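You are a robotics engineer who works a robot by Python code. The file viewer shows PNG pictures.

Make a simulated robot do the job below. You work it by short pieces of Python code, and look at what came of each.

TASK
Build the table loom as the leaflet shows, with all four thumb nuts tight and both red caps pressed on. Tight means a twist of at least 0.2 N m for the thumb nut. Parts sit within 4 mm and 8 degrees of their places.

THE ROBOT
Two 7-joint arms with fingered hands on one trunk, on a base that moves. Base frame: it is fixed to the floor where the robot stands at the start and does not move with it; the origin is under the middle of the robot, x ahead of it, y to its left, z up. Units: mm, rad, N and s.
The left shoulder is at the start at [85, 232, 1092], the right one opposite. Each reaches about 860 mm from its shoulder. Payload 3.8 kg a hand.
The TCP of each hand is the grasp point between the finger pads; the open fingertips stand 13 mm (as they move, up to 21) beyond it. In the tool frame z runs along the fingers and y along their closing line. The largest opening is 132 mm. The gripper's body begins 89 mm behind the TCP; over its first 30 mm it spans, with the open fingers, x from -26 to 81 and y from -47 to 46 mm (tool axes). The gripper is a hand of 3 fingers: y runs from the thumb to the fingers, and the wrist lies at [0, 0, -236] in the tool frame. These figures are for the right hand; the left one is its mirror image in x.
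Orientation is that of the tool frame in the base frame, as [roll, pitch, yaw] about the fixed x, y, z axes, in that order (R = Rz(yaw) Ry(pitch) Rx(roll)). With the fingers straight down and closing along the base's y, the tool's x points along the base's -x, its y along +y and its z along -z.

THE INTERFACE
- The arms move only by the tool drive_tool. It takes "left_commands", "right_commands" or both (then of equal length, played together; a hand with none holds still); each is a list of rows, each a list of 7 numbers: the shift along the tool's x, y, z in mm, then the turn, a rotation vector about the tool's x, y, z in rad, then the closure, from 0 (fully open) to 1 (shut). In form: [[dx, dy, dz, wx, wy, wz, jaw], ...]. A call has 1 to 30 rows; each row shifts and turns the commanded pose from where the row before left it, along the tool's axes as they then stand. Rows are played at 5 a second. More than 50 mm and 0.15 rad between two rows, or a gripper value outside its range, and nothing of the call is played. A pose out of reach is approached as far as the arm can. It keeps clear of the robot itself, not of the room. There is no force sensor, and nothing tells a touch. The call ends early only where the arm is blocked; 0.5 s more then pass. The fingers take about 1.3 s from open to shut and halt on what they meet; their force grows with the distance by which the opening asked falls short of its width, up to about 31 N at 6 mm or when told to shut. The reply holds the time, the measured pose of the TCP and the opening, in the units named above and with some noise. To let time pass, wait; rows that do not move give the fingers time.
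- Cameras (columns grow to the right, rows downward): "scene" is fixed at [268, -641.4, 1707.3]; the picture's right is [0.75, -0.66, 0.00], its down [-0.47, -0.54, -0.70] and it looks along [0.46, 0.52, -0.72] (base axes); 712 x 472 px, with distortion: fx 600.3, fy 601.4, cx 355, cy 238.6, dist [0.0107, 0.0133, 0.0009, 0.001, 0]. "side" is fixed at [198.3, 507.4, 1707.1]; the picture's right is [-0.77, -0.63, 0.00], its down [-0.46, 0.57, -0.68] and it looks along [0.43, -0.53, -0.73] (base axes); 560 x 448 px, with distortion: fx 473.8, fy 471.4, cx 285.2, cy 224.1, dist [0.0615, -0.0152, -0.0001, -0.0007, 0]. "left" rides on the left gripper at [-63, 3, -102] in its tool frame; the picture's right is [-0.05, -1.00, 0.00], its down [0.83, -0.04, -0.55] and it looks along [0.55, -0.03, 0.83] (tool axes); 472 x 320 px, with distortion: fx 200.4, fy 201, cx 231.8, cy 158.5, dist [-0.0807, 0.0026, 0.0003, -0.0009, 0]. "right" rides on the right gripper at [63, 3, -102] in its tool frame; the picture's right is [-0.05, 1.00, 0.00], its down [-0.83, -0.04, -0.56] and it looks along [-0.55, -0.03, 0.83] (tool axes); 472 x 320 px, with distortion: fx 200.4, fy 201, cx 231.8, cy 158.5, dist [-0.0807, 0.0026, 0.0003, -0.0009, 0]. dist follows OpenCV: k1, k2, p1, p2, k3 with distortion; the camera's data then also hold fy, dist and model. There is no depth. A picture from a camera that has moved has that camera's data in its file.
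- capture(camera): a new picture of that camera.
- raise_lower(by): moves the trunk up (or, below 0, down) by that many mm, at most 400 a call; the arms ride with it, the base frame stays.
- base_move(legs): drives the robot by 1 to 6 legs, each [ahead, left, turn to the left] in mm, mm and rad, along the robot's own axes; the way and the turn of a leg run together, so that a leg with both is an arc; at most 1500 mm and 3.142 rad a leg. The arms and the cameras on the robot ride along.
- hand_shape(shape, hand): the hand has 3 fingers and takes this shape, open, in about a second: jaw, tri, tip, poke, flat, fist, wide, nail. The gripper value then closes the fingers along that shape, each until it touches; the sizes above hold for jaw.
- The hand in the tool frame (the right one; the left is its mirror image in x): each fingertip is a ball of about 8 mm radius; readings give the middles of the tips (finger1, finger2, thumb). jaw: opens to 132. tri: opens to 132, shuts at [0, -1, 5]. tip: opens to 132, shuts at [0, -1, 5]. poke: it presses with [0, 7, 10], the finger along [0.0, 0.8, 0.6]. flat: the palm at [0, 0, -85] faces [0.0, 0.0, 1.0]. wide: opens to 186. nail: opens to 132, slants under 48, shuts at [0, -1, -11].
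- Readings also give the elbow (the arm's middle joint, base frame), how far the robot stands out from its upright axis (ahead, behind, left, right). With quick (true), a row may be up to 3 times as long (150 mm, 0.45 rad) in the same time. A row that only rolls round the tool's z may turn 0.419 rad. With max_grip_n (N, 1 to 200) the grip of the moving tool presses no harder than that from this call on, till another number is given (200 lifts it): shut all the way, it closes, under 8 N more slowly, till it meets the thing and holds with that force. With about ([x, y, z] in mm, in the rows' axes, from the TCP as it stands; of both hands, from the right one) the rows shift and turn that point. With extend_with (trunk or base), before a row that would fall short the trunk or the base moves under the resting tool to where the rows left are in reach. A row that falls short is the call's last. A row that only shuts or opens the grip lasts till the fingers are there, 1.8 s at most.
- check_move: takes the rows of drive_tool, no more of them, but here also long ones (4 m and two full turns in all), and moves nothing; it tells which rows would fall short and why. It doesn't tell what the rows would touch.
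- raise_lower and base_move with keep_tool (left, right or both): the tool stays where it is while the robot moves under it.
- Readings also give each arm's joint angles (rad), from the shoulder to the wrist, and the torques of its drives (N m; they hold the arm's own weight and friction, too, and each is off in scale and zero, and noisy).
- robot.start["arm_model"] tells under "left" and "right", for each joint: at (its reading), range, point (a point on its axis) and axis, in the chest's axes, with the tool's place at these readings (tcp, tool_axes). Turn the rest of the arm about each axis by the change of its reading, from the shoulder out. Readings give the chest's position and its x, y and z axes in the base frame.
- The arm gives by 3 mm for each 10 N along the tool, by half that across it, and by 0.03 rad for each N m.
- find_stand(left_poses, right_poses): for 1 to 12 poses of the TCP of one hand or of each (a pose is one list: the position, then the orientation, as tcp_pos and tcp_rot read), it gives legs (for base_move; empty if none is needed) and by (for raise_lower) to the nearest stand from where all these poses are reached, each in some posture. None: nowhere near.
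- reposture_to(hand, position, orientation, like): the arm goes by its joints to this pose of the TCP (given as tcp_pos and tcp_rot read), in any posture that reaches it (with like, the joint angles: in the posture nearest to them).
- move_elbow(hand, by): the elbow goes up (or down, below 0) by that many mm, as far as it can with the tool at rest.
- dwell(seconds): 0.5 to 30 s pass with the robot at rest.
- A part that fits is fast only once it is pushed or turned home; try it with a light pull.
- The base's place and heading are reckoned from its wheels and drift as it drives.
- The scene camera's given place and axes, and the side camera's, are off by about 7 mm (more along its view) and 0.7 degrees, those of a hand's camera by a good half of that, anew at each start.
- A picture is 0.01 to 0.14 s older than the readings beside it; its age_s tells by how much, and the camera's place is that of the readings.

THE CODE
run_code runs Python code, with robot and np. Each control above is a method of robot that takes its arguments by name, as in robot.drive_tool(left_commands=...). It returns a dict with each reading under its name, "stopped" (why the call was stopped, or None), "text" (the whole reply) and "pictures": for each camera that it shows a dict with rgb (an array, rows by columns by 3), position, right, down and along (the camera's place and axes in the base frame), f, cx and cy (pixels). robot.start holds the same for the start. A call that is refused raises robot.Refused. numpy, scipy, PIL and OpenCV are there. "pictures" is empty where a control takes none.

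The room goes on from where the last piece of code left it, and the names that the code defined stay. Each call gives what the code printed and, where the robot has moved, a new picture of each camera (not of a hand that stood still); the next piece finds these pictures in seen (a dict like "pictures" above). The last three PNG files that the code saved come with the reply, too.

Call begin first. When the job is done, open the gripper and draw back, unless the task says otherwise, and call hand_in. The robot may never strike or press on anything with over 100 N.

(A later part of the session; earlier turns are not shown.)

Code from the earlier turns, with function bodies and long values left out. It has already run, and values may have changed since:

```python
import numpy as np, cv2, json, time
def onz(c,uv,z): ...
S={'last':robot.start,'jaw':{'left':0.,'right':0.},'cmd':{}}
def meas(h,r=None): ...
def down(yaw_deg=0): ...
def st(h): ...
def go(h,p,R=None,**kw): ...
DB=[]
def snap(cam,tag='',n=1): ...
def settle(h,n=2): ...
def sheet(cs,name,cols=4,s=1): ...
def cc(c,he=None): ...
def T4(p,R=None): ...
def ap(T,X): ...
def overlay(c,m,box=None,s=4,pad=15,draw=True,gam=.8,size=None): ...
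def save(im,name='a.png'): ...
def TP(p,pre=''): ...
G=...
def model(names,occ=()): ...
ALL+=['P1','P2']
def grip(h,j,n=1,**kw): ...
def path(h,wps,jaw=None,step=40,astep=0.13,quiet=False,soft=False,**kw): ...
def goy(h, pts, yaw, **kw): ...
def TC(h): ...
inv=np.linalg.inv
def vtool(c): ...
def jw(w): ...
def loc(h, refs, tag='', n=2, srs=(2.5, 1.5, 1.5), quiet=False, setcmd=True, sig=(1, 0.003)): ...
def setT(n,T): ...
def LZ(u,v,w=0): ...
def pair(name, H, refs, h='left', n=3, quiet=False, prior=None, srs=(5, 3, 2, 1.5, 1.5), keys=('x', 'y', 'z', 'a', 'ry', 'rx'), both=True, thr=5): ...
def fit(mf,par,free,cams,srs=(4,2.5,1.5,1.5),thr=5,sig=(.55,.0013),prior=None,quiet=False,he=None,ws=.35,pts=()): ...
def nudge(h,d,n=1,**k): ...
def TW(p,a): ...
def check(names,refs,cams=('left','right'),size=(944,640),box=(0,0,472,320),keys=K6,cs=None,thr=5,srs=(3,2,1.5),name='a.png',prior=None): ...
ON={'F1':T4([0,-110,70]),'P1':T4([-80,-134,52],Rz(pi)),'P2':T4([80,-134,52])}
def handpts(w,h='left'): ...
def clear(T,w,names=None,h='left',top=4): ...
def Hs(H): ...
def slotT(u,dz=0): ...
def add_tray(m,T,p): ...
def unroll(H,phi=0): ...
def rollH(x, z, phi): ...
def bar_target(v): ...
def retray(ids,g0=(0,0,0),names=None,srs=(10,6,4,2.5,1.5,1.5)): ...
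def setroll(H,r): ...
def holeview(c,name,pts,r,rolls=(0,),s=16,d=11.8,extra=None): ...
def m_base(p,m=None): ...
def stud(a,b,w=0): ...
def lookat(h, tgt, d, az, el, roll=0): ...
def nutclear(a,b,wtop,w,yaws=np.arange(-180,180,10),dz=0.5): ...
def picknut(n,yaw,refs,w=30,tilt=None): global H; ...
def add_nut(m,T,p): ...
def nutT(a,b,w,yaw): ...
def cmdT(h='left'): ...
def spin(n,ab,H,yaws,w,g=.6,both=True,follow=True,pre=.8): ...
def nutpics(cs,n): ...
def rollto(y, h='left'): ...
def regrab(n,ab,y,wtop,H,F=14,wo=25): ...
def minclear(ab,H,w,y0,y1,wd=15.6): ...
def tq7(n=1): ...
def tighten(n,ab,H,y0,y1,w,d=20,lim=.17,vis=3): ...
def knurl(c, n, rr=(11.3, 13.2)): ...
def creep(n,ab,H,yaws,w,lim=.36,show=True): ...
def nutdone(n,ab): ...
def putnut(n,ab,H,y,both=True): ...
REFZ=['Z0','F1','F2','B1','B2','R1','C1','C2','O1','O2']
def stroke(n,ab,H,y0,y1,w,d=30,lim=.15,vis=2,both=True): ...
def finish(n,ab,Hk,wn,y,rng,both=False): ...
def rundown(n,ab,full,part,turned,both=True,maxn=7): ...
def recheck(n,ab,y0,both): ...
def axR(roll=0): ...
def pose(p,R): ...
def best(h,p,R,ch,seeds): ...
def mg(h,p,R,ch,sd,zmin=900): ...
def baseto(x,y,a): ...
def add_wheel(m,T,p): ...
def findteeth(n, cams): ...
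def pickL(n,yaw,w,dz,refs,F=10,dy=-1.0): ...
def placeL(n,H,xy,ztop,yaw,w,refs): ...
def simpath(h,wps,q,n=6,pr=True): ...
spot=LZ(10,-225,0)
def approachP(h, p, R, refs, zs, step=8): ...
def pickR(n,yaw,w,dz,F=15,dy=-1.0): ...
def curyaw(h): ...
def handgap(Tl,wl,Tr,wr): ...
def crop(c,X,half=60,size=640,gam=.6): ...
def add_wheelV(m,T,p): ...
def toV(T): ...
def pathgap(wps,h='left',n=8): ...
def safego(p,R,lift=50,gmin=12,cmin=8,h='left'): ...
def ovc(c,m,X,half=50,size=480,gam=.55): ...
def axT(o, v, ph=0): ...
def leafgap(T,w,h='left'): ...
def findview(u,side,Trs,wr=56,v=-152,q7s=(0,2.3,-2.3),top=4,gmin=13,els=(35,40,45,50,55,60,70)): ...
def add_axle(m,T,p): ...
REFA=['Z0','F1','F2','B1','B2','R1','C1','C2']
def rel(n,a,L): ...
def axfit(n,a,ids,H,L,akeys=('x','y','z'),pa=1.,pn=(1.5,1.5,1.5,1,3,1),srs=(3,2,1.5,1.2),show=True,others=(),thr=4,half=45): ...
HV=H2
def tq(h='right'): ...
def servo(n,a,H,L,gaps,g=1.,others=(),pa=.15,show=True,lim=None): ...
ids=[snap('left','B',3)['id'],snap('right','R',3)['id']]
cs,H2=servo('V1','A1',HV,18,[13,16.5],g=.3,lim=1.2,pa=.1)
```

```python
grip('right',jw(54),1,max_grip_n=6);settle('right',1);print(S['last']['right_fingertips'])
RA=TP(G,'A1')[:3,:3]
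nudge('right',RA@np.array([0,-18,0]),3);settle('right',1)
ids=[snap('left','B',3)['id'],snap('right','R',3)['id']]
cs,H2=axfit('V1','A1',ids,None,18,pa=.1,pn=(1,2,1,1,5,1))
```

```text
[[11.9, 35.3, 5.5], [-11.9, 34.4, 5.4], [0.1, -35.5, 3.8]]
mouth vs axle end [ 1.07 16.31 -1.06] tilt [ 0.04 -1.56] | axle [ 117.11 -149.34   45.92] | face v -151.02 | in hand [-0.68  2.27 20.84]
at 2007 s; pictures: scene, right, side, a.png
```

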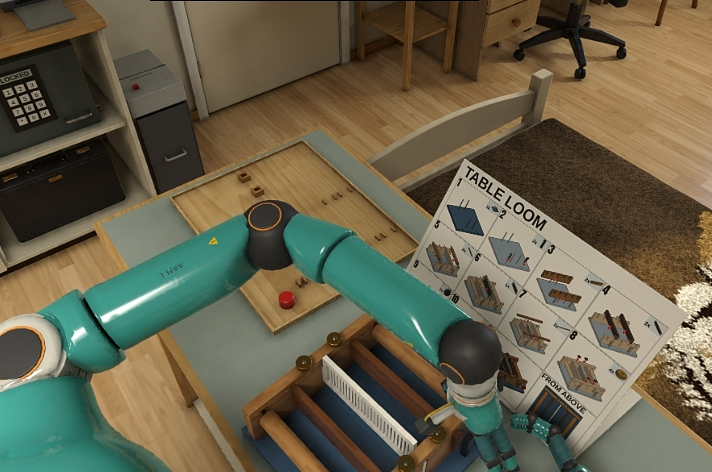

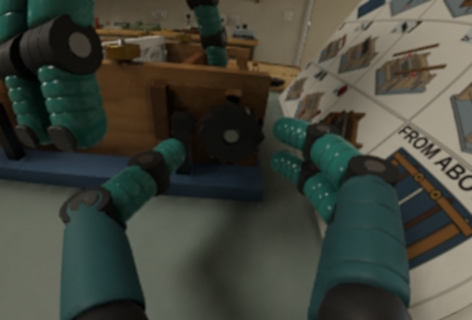

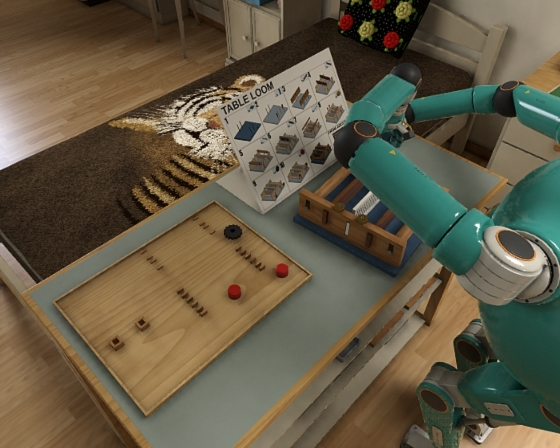

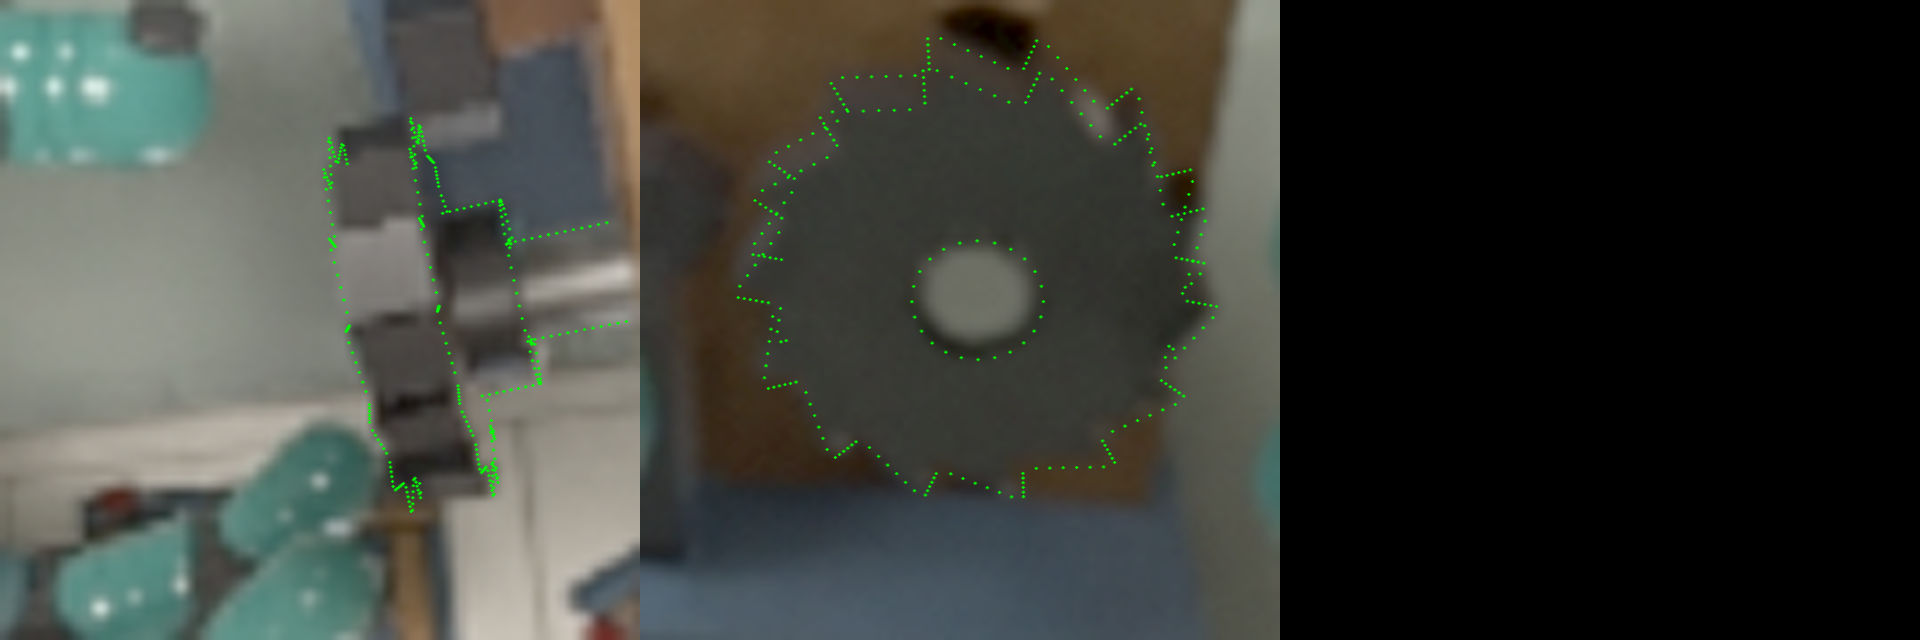

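```python
grip('right',jw(11),1,max_grip_n=30);settle('right',1);print(S['last']['right_fingertips'])
def pushstep(n,a,L,d,show=False,others=()):
    nudge('right',TP(G,a)[:3,:3]@np.array(d,float),max(1,int(np.ceil(abs(d[1])/3))));settle('right',2)
    ids=[snap('left','B',3)['id'],snap('right','R',2)['id']]
    cs=[{**cc(DB[i]),'sig':(1,.002)} for i in ids];occ=['N3','N4','P1','P2']+list(others)
    _,cs=fit(model(REFA,occ+[n]),G,[],cs,srs=(4,2.5,1.5),quiet=True)
    T=vtool(cs[1]);Z=inv(TP(G,'Z0'));tip=ap(Z@T,[0,0,13])[1]
    v0=ap(Z,TP(G,n)[:3,3])[1]
    if tip>v0: setT(n,T4(TP(G,a)[:3,1]*(tip-v0))@TP(G,n))
    pr={n+'x':.3,n+'y':2.5,n+'z':.3,n+'ry':4 if n[0]=='V' else .01}
    p,c2=fit(model(REFA+[n],occ),G,list(pr),[{**cs[0],'sig':(.3,.001)}],srs=(3,2,1.5),prior=pr,thr=4,quiet=True);p.pop('_dx');G.update(p)
    print('tip v %.1f face v %.2f'%(tip,ap(Z,TP(G,n)[:3,3])[1]),'axle in tool',ap(inv(T),TP(G,a)[:3,3]).round(1),'tq',tq()[:4],'lag',(meas('right')[0]-S['cmd']['right'][0]).round(1),'cam',(cs[0]['position']-cc(DB[ids[0]])['position']).round(1),S['last']['right_fingertips'][2])
    if show: sheet([ovc(c,model([n],REFA+occ)(G),TP(G,a)[:3,3]+[0,5,0],half=45,size=640) for c in(c2[0],cs[1])],'a.png',2)
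    return c2
pushstep('V1','A1',18,[-.8,5,0]);pushstep('V1','A1',18,[0,4,0]);pushstep('V1','A1',18,[0,4,0],True);
```

```text
[[11.8, 12.8, 5.4], [-11.4, 13.3, 4.9], [-0.7, -13.5, 3.8]]
tip v -152.3 face v -150.83 axle in tool [ 0.3  2.  15.9] tq [16.71  5.98  4.85 -0.64] lag [-0.7 -1.5 -0.6] cam [ 0.5  0.6 -1.1] [-0.7, -13.5, 3.8]
tip v -149.3 face v -148.14 axle in tool [ 0.3  1.4 12.9] tq [16.95  5.95  4.69 -0.23] lag [ 0.4 -1.2 -0.1] cam [ 0.5  0.7 -1.1] [-0.7, -13.5, 3.8]
tip v -145.6 face v -144.83 axle in tool [-0.   2.   9.3] tq [16.75  5.95  4.82 -0.34] lag [-0.1 -1.   0.5] cam [ 0.5  0.6 -1.1] [-0.7, -13.5, 3.8]
at 2012 s; pictures: scene, right, side, a.png
```

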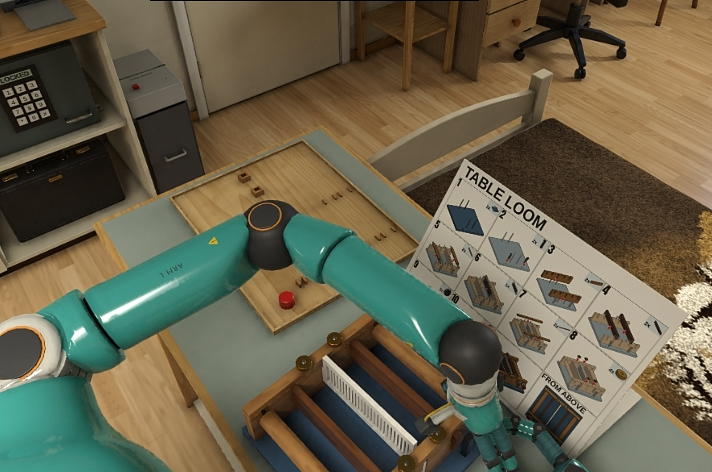

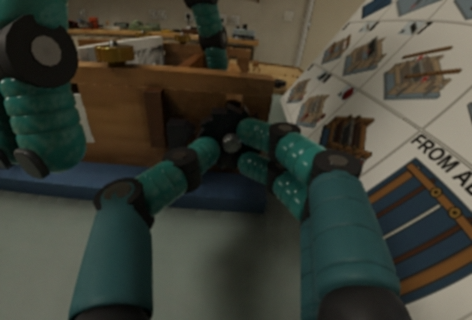

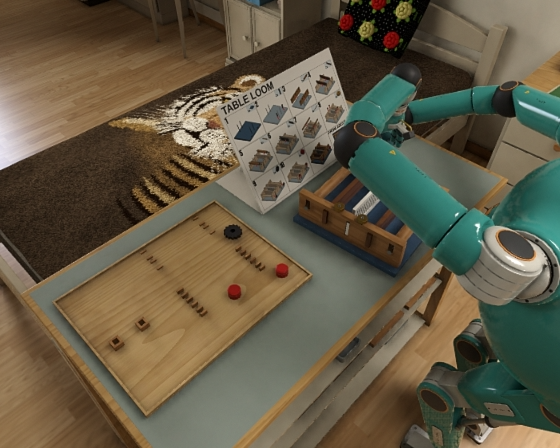

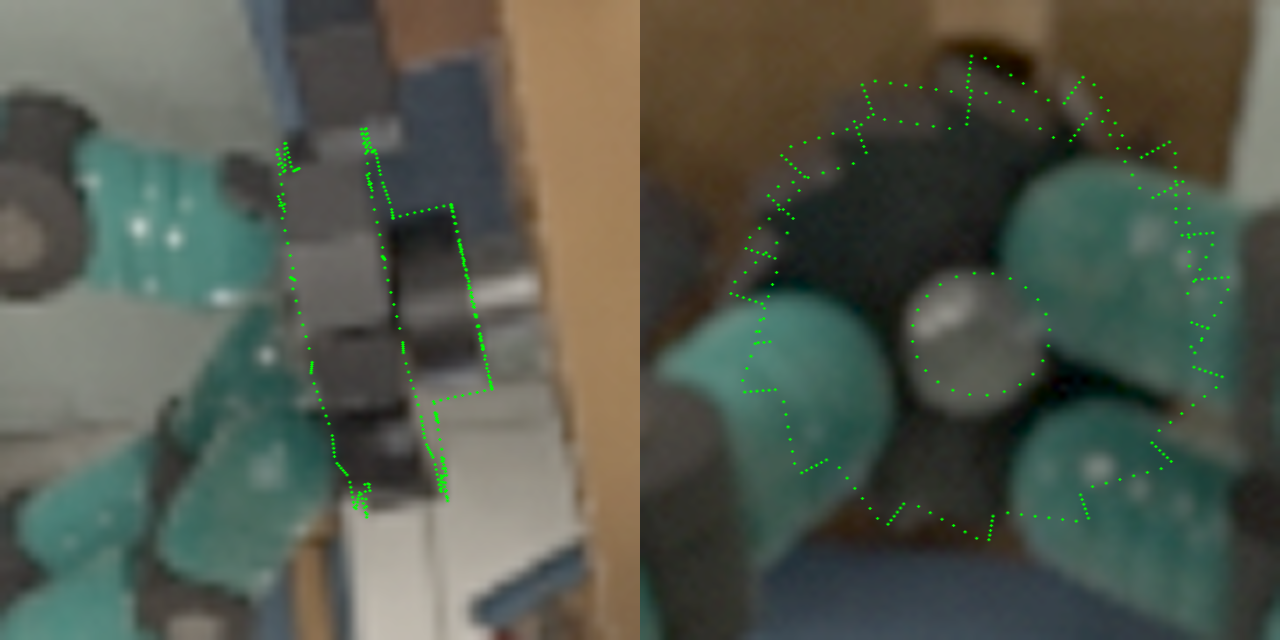

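```python
pushstep('V1','A1',18,[0,3,0]);pushstep('V1','A1',18,[0,2.5,0]);pushstep('V1','A1',18,[0,2,0],True);
```

```text
tip v -142.6 face v -141.46 axle in tool [0.  1.6 6.2] tq [16.83  5.7   4.65 -0.41] lag [ 1.4 -0.9  0.7] cam [ 0.5  0.6 -1.1] [-0.7, -13.5, 3.8]
tip v -140.3 face v -139.03 axle in tool [-0.3  2.5  4. ] tq [16.75  5.68  5.01 -0.55] lag [-1.5 -0.4 -0.3] cam [ 0.6  0.7 -1.3] [-0.7, -13.5, 3.8]
tip v -138.7 face v -137.97 axle in tool [-0.3  1.8  2.3] tq [16.66  5.14  4.93  0.24] lag [ 0.1 -1.   0.3] cam [ 0.7  0.6 -1.1] [-0.7, -13.5, 3.8]
at 2015 s; pictures: scene, right, side, a.png
```

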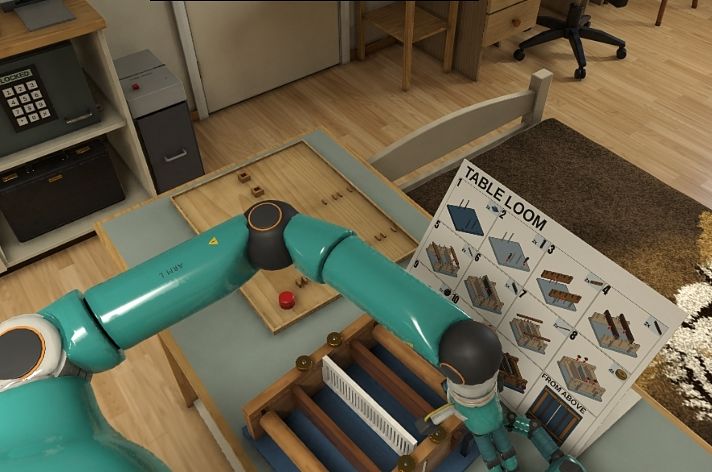

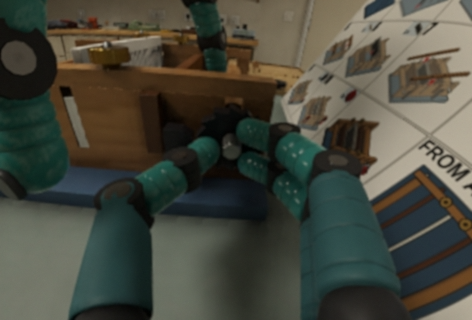

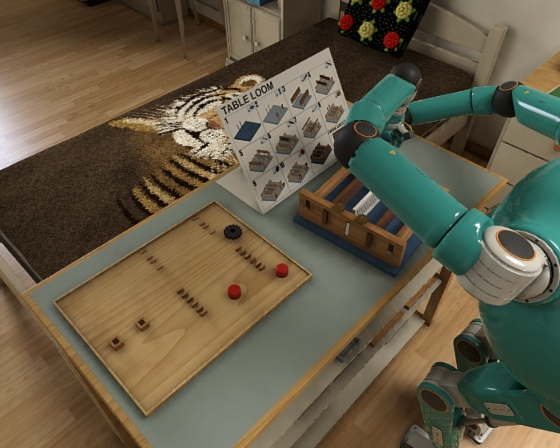

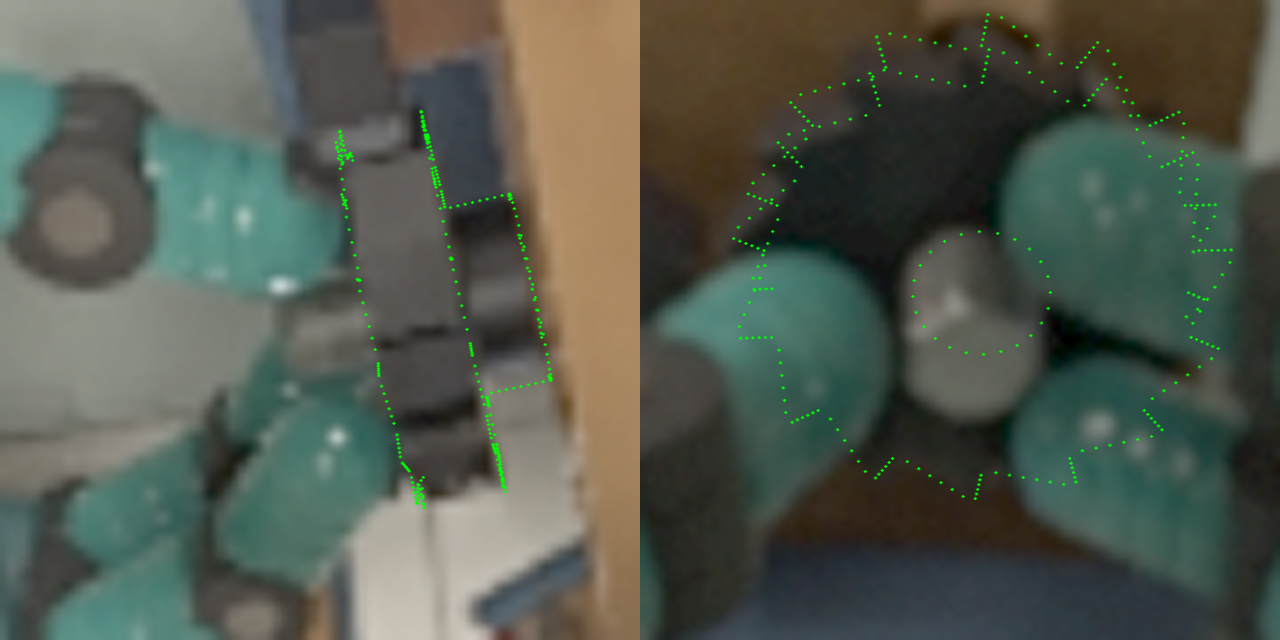

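```python
pushstep('V1','A1',18,[0,1.6,0]);
nudge('right',RA@np.array([0,-40,0]),5);settle('right',1)
ids=[snap('left','B',3)['id'],snap('right','R',3)['id']]
cs,H2=axfit('V1','A1',ids,None,18,pa=.7,pn=(.7,2,.7,1,8,1))
```

```text
tip v -138.5 face v -137.94 axle in tool [-0.1  1.7  2.1] tq [17.25  3.91  4.76  0.51] lag [ 0.1 -2.3  0.1] cam [ 0.6  0.5 -0.9] [-0.7, -13.5, 3.8]
mouth vs axle end [ 0.54 29.43 -0.82] tilt [ 0.38 -2.14] | axle [ 117.54 -149.27   45.91] | face v -137.83 | in hand [-0.38  3.79 51.19]
at 2018 s; pictures: scene, right, side, a.png
```

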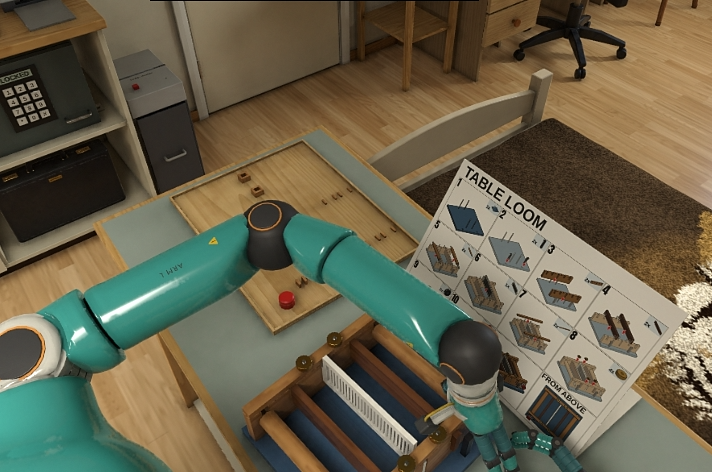

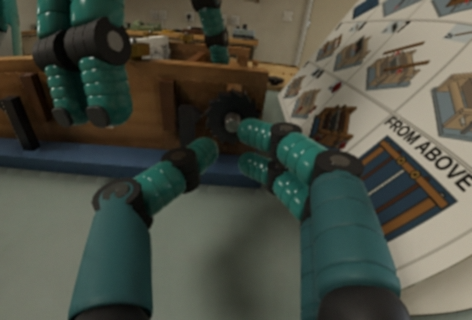

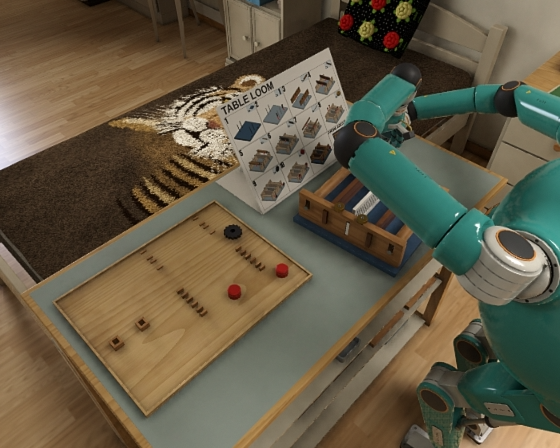

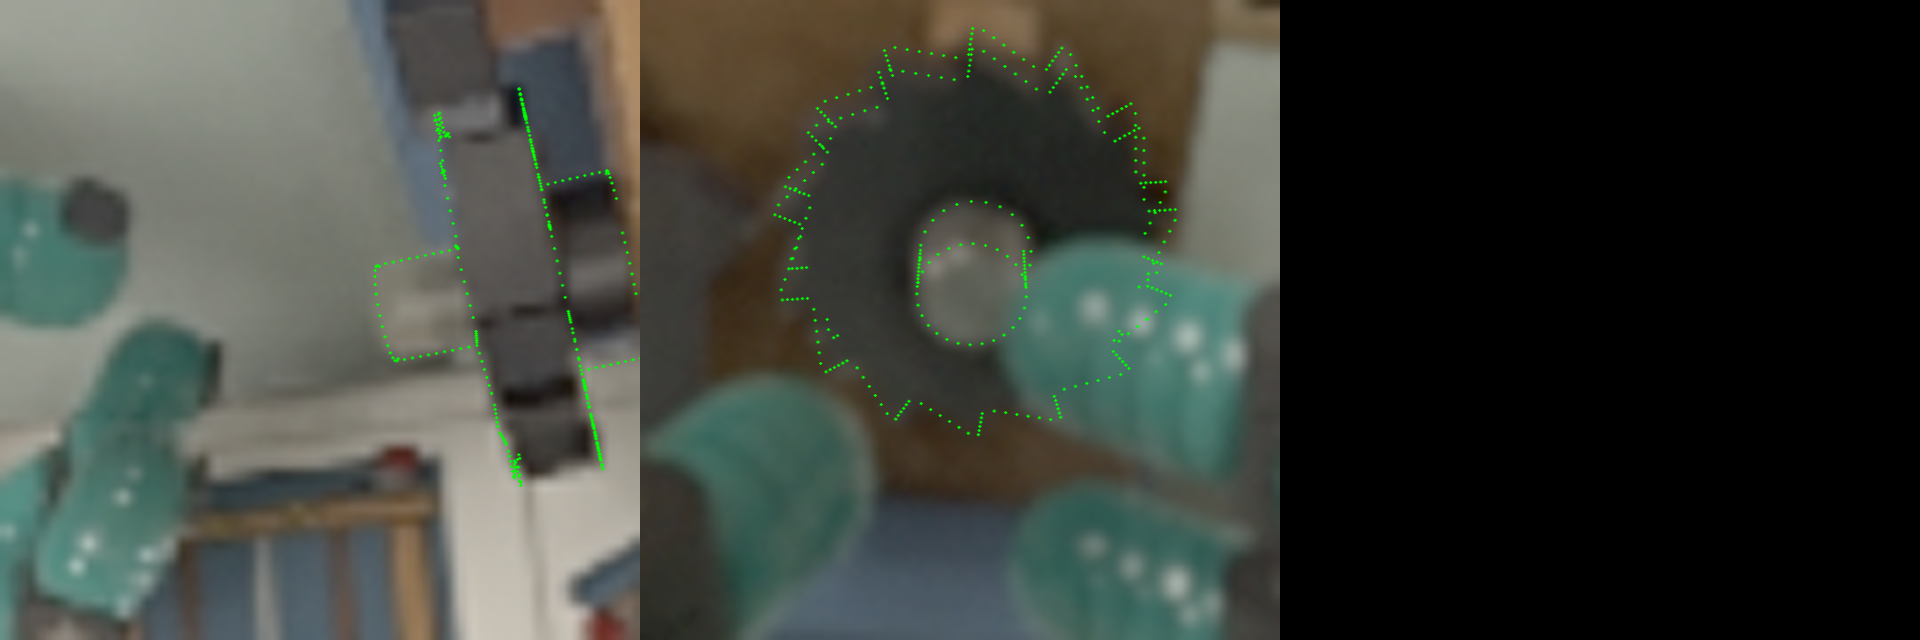

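```python
Zi=inv(TP(G,'Z0'));ON['V1']=Zi@TP(G,'V1');ON['A1']=Zi@TP(G,'A1');ON['A2']=Zi@TP(G,'A2');ALL.append('V1')
p0,R0=S['cmd']['left'];path('left',[(p0+[0,0,70],R0),([640,-330,1000],down(150))],quiet=True);st('left')
grip('right',jw(58),1)
p0,R0=S['cmd']['right'];path('right',[(p0+[0,-10,10],R0),(LZ(90,-235,120),axR(-8)),(LZ(10,-260,160),axR(-8))],quiet=True)
path('right',[([550,-700,1010],down(20))],astep=.12);print(S['last']['right_elbow'])
goy('left',[[700,-150,990],[*TP(G,'W2')[:2,3],900]],-5,jaw=jw(58),quiet=True);settle('left',1);st('left');print(leafgap(cmdT('left'),58))
c=snap('left','',3)
save(overlay(cc(c),model(['W2','T0','K1','K2'])(G),box=(0,0,472,320),size=(1416,960)),'a.png')
```

```text
left pos [ 640.2 -334.6 1005.1] err [ 0.2 -4.6  5.1] [-0.03  0.02 -0.25] w 131.1 q [ 2.23  0.8  -1.27  1.53 -1.29  1.72  2.4 ] t 2019.8
right pos [ 549.6 -699.8 1011.1] err [-0.4  0.2  1.1] [0.01 0.07 0.26] w 57.7 q [ 1.99  1.66 -1.18  1.89 -1.23  1.76  1.86] t 2026.5
[301.6, -850.3, 1178.3]
left pos [811.2 -44.7 903.8] err [-0.11 -2.8   3.8 ] [-0.07  0.29  0.27] w 57.5 q [ 1.88  1.08 -1.17  1.   -1.56  1.69 -1.21] t 2031.6
26.1
at 2032 s; pictures: scene, right, left, side, a.png
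```

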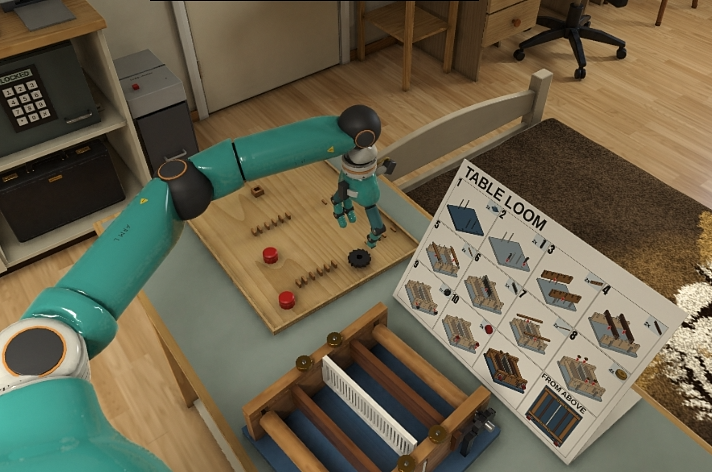

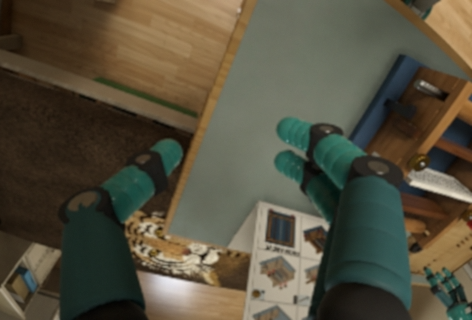

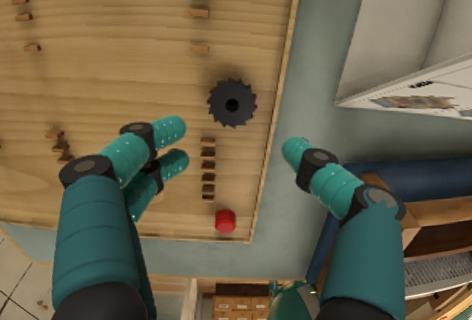

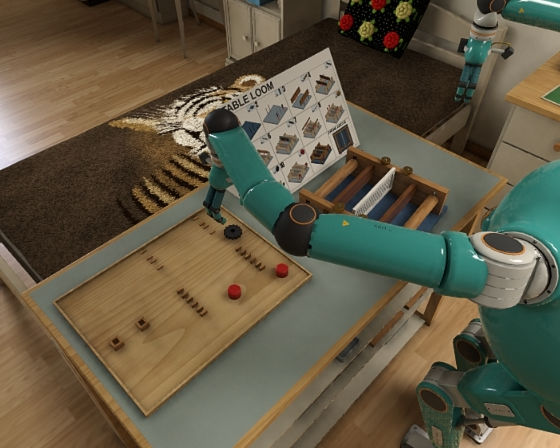

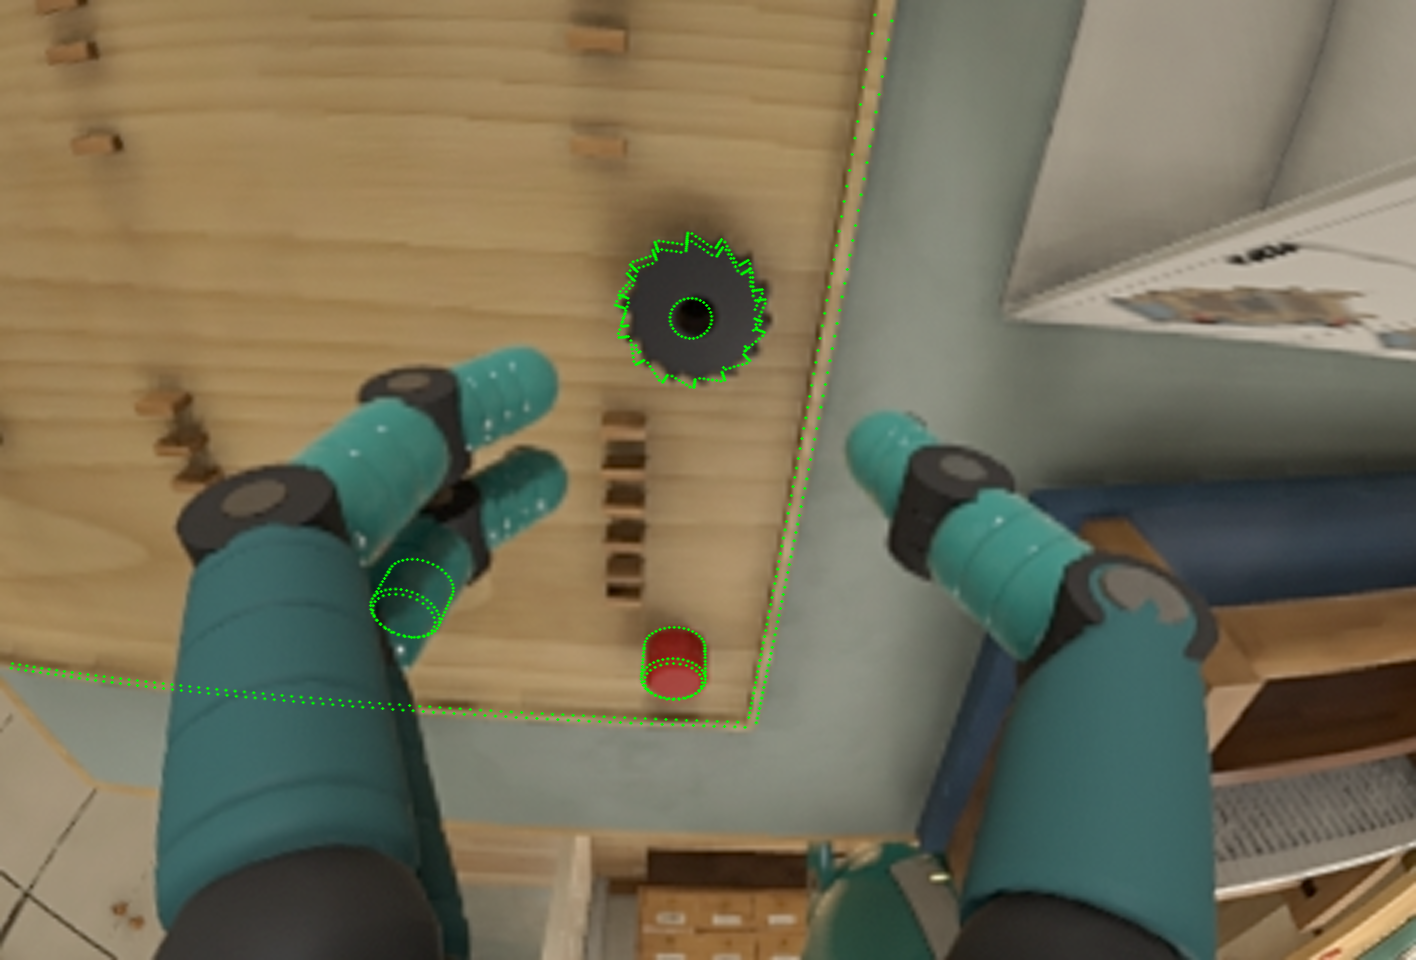

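```python
c1,T=loc('left',['T0','K2']+REFZ,setcmd=False,srs=(4,2.5,1.5))
G['W2z']=825.3
p,_=fit(model(['W2']),G,['W2x','W2y'],[{**c1,'sig':(.1,.0003)}],srs=(4,3));p.pop('_dx');G.update(p)
print(findteeth('W2',[c1]))
cs=check(['W2'],['T0','K2'],cs=[{**c1,'sig':(.5,.001)}],keys=('x','y','a'),srs=(2.5,1.5,1.5));print(TP(G,'W2')[:3,3])
pegs=[onz(c1,(u/3,v/3),820) for u,v in((603,432),(645,432),(572,147),(626,147))];print(np.round(pegs))
for yaw in range(-90,91,15):
    Tt=TW(TP(G,'W2')[:3,3],yaw)@T4([0,-1,0],down(0));P_,nm=handpts(56,'left');X=ap(Tt,P_[:,:3]);k=X[:,2]-P_[:,3]<830
    dp=min((np.linalg.norm(X[k,:2]-np.array(q)[:2],axis=1)-P_[k,3]).min() for q in pegs)
    print(yaw,clear(Tt,56,names=['T0'],top=2),round(dp,1))
```

```text
| med 0.29 [387]
vis [810.11 -45.33 901.4 ] -cmd [-1.2  -3.43  1.4 ] [0.13 0.25 0.18] -meas [-1.09 -0.63 -2.4 ]
W2x=811.44(0.16) W2y=-43.45(0.16) | med 0.97 [105]
5.0
W2 on base [237.86 269.95   6.3 ] [4.64 0.   0.  ]
[811.74 -43.56 825.3 ]
[[[769.  -9. 820.]]

 [[768. -24. 820.]]

 [[859. -12. 820.]]

 [[859. -27. 820.]]]
Traceback (most recent call last):
  File "code227", line 9, in <module>
    dp=min((np.linalg.norm(X[k,:2]-np.array(q)[:2],axis=1)-P_[k,3]).min() for q in pegs)
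  File "code227", line 9, in <genexpr>
    dp=min((np.linalg.norm(X[k,:2]-np.array(q)[:2],axis=1)-P_[k,3]).min() for q in pegs)
                           ~~~~~~~^~~~~~~~~~~~~~~~
ValueError: operands could not be broadcast together with shapes (26,2) (1,3)
at 2032 s; pictures: a.png
```

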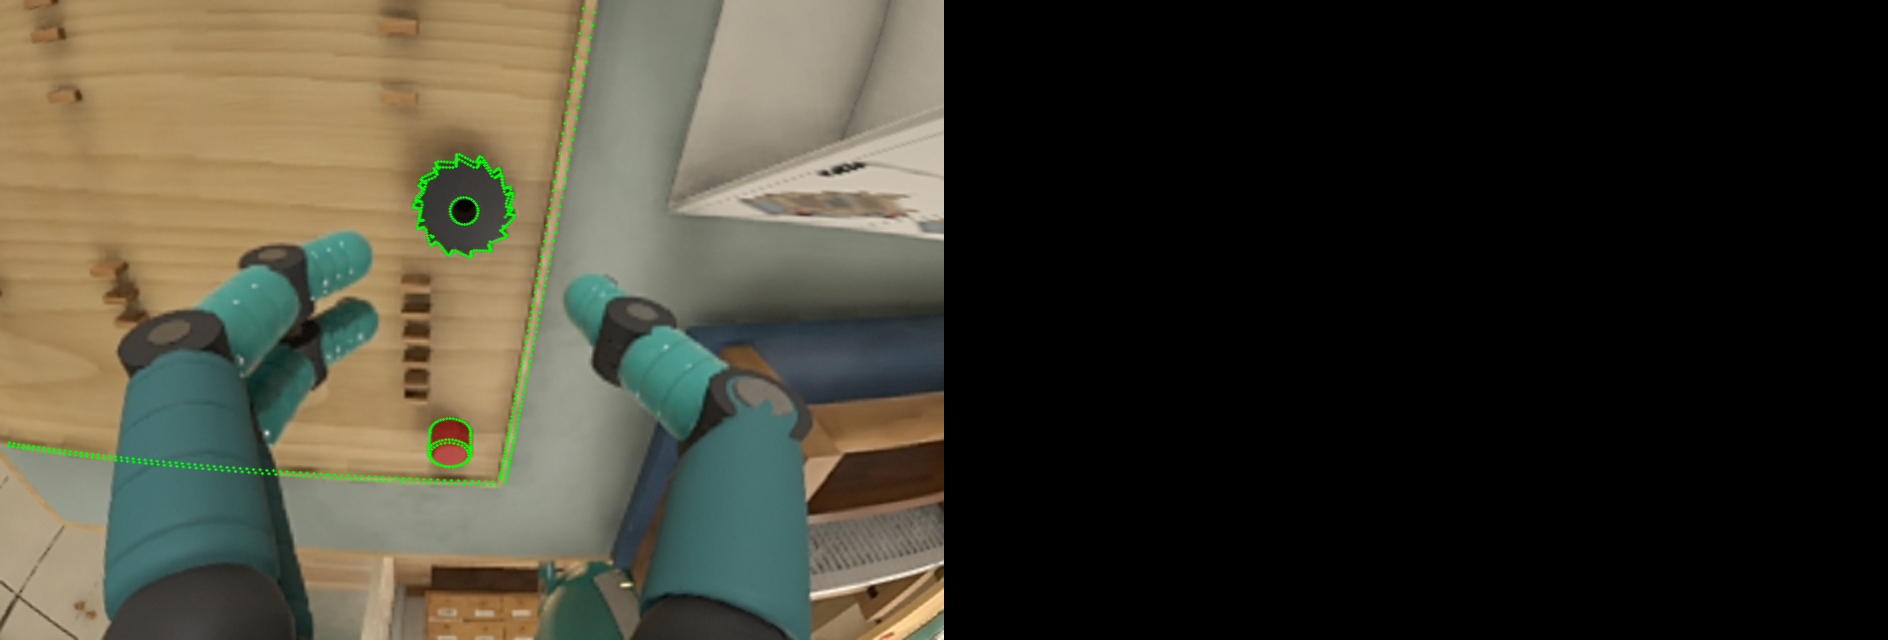

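```python
pegs=np.array(pegs).reshape(-1,3)
for yaw in range(-45,61,10):
    Tt=TW(TP(G,'W2')[:3,3],yaw)@T4([0,-1,0],down(0));P_,nm=handpts(55,'left');X=ap(Tt,P_[:,:3]);k=X[:,2]-P_[:,3]<830
    dp=min((np.linalg.norm(X[k,:2]-q[:2],axis=1)-P_[k,3]).min() for q in pegs)
    print(yaw,[x for x in clear(Tt,55,names=['T0'],top=3) if x[1]!='floor'],round(dp,1))
```

```text
-45 [(7.3, 'T0', 'thumb'), (54.1, 'T0', 'finger')] -2.6
-35 [(4.4, 'T0', 'thumb'), (59.2, 'T0', 'finger')] 0.2
-25 [(2.6, 'T0', 'thumb'), (63.6, 'T0', 'finger')] 8.2
-15 [(1.7, 'T0', 'thumb'), (67.0, 'T0', 'finger')] 16.9
-5 [(1.5, 'T0', 'thumb'), (69.2, 'T0', 'finger')] 24.6
5 [(1.8, 'T0', 'thumb'), (66.6, 'T0', 'finger')] 19.4
15 [(2.8, 'T0', 'thumb'), (62.9, 'T0', 'finger')] 11.5
25 [(4.8, 'T0', 'thumb'), (58.5, 'T0', 'finger')] 2.8
35 [(7.8, 'T0', 'thumb'), (53.3, 'T0', 'finger')] -4.8
45 [(11.9, 'T0', 'thumb'), (47.6, 'T0', 'finger')] -3.6
55 [(16.9, 'T0', 'thumb'), (41.5, 'T0', 'finger')] -6.2
at 2032 s; pictures: none, as the robot has not moved
```

```python
HW,img=pickL('W2',15,55,0.3,['T0','K2'],F=10,dy=0)
save(img,'a.png')
```

```text
[(3.7, 'T0', 'thumb'), (5.3, 'floor', ''), (8.0, 'W2', 'thumb'), (9.9, 'W2', 'finger')]
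25 off [ 0.41 -0.41  0.13] [0.11 0.04 0.05]
12 off [-0.54 -0.29 -0.55] [ 0.18 -0.06  0.1 ]
4 off [0.4  1.   0.12] [0.46 0.05 0.05]
before [0.33 0.09 0.16]
39.1 [[-12.6, 26.9, 4.9], [11.6, 28.3, 5.3], [0.3, -27.4, 4.4]]
held [0.66 1.1  0.47] -1.0884247053652973 -0.7409670009986358
at 2041 s; pictures: scene, left, side, a.png
```

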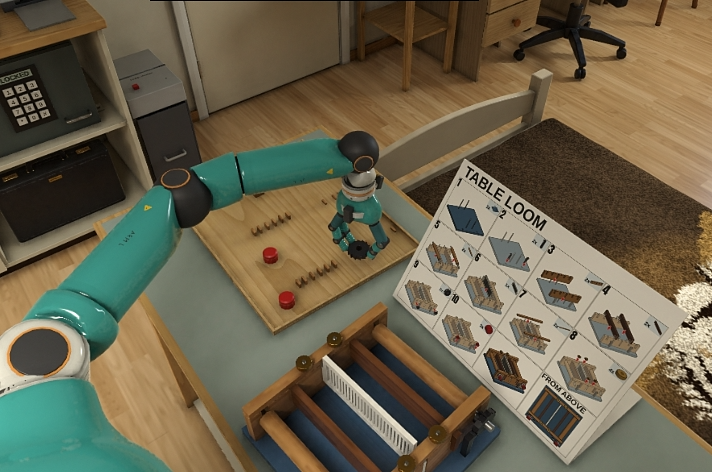

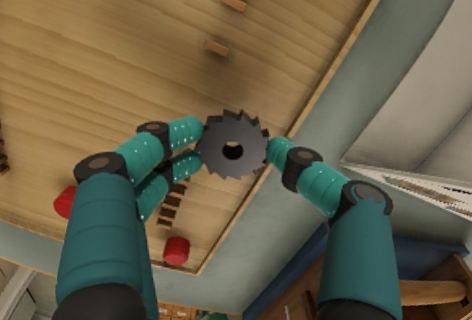

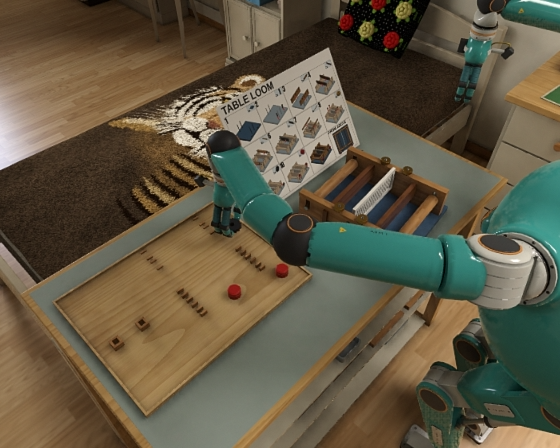

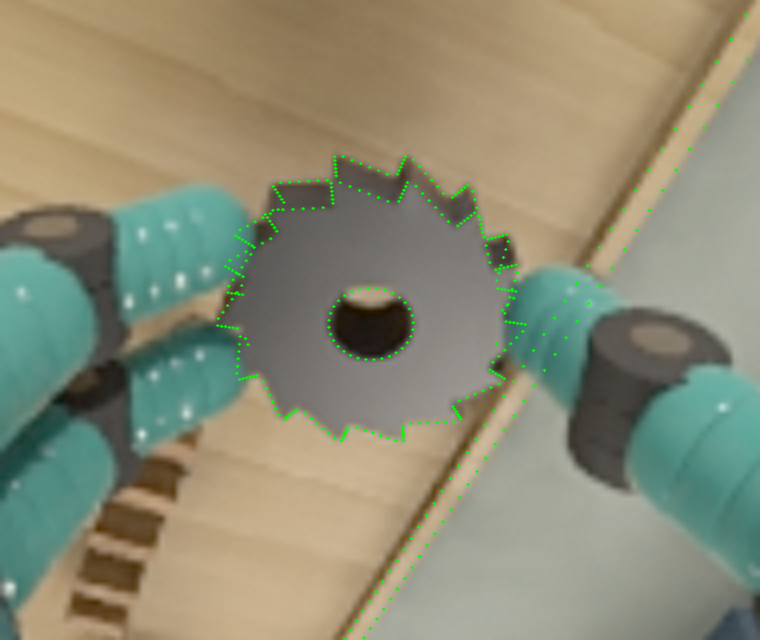

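```python
go('right',[530,-750,1010],down(20),quiet=True)
p0=S['cmd']['left'][0]
print(handgap(T4([spot[0],spot[1],975],down(-5)),46,cmdT('right'),58))
goy('left',[p0+[0,0,40],[740,-60,975],[610,-300,975],[spot[0],spot[1],975],[spot[0],spot[1],880]],-5,quiet=True);settle('left',1)
cs,T,H2=pair('W2',HW,REFZ,both=False,prior=(1.5,1.5,.6,5,2,2),quiet=True);print(H2[:3,3])
img=placeL('W2',H2,spot[:2],821.,-5,58,REFZ)
save(img,'a.png')
```

```text
(99.8, 'thumb', 'finger')
[0.58 1.04 0.55]
tq 17.61 17.62 [ 1.51 -0.86  1.55]
W2 on base [  12.21 -225.89    2.  ] [-16.93   0.     0.  ]
W2 [ 594.44 -543.1   821.  ]
at 2054 s; pictures: scene, right, left, side, a.png
```

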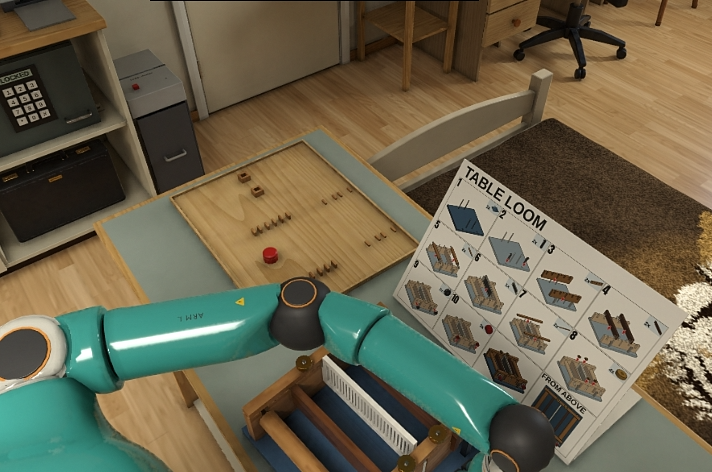

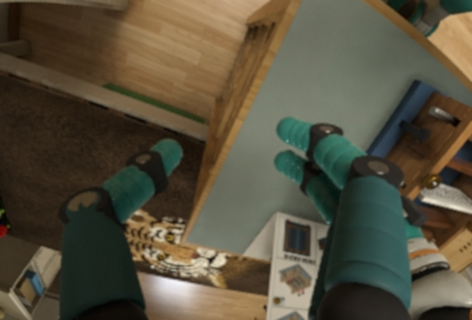

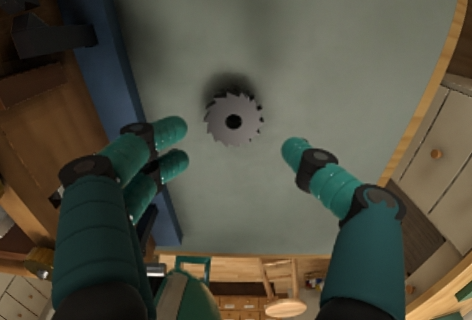

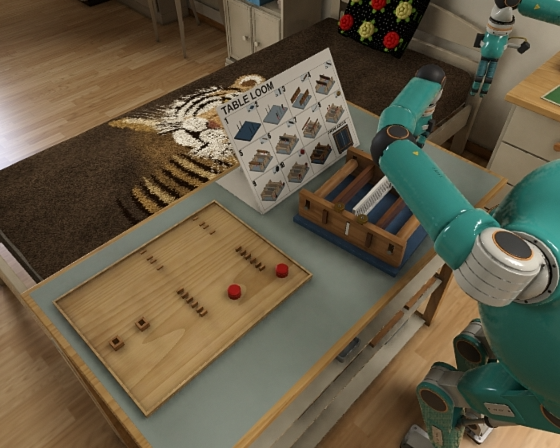

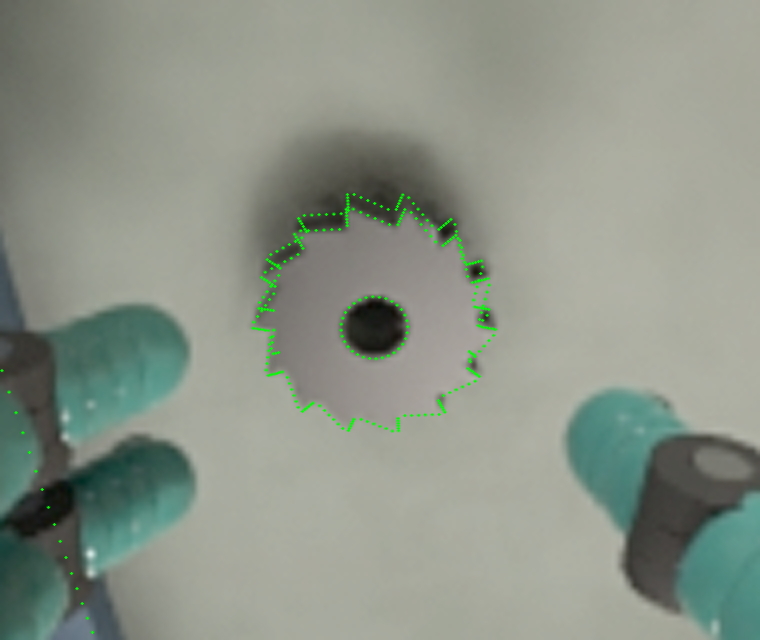

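```python
goy('left',[[spot[0],spot[1],975],[600,-330,990]],60,jaw=0,quiet=True)
pw=TP(G,'W2')[:3,3]
goy('right',[[560,-620,990],pw+[0,0,70]],20,quiet=True);settle('right',1);st('right')
HR,img=pickR('W2',20,58,-0.4);save(img,'a.png')
```

```text
right pos [ 594.4 -542.8  891.9] err [-0.04  0.3   0.9 ] [0.1  0.16 0.2 ] w 57.7 q [ 1.96  1.24 -1.3   1.95 -1.41  1.55  2.27] t 2059.4
25 off [-1.48  0.26  1.22] [-0.21  0.21  0.37] meas [-1.48  0.44  0.7 ]
12 off [ 1.18 -0.03 -0.27] [-0.13  0.18  0.36] meas [ 0.42 -0.86 -0.7 ]
4 off [ 0.02 -1.43  0.44] [-0.25  0.07  0.31] meas [-0.28 -1.46 -0.6 ]
before [ 0.09  1.98 -0.06] [ 595.3 -544.4  819.8]
38.6 [[12.1, 27.9, 5.3], [-12.1, 26.2, 5.1], [0.4, -27.3, 4.5]]
held [-0.17  1.83  0.16] 0.47953344939533205 -0.3893098120486034
at 2068 s; pictures: scene, right, left, side, a.png
```

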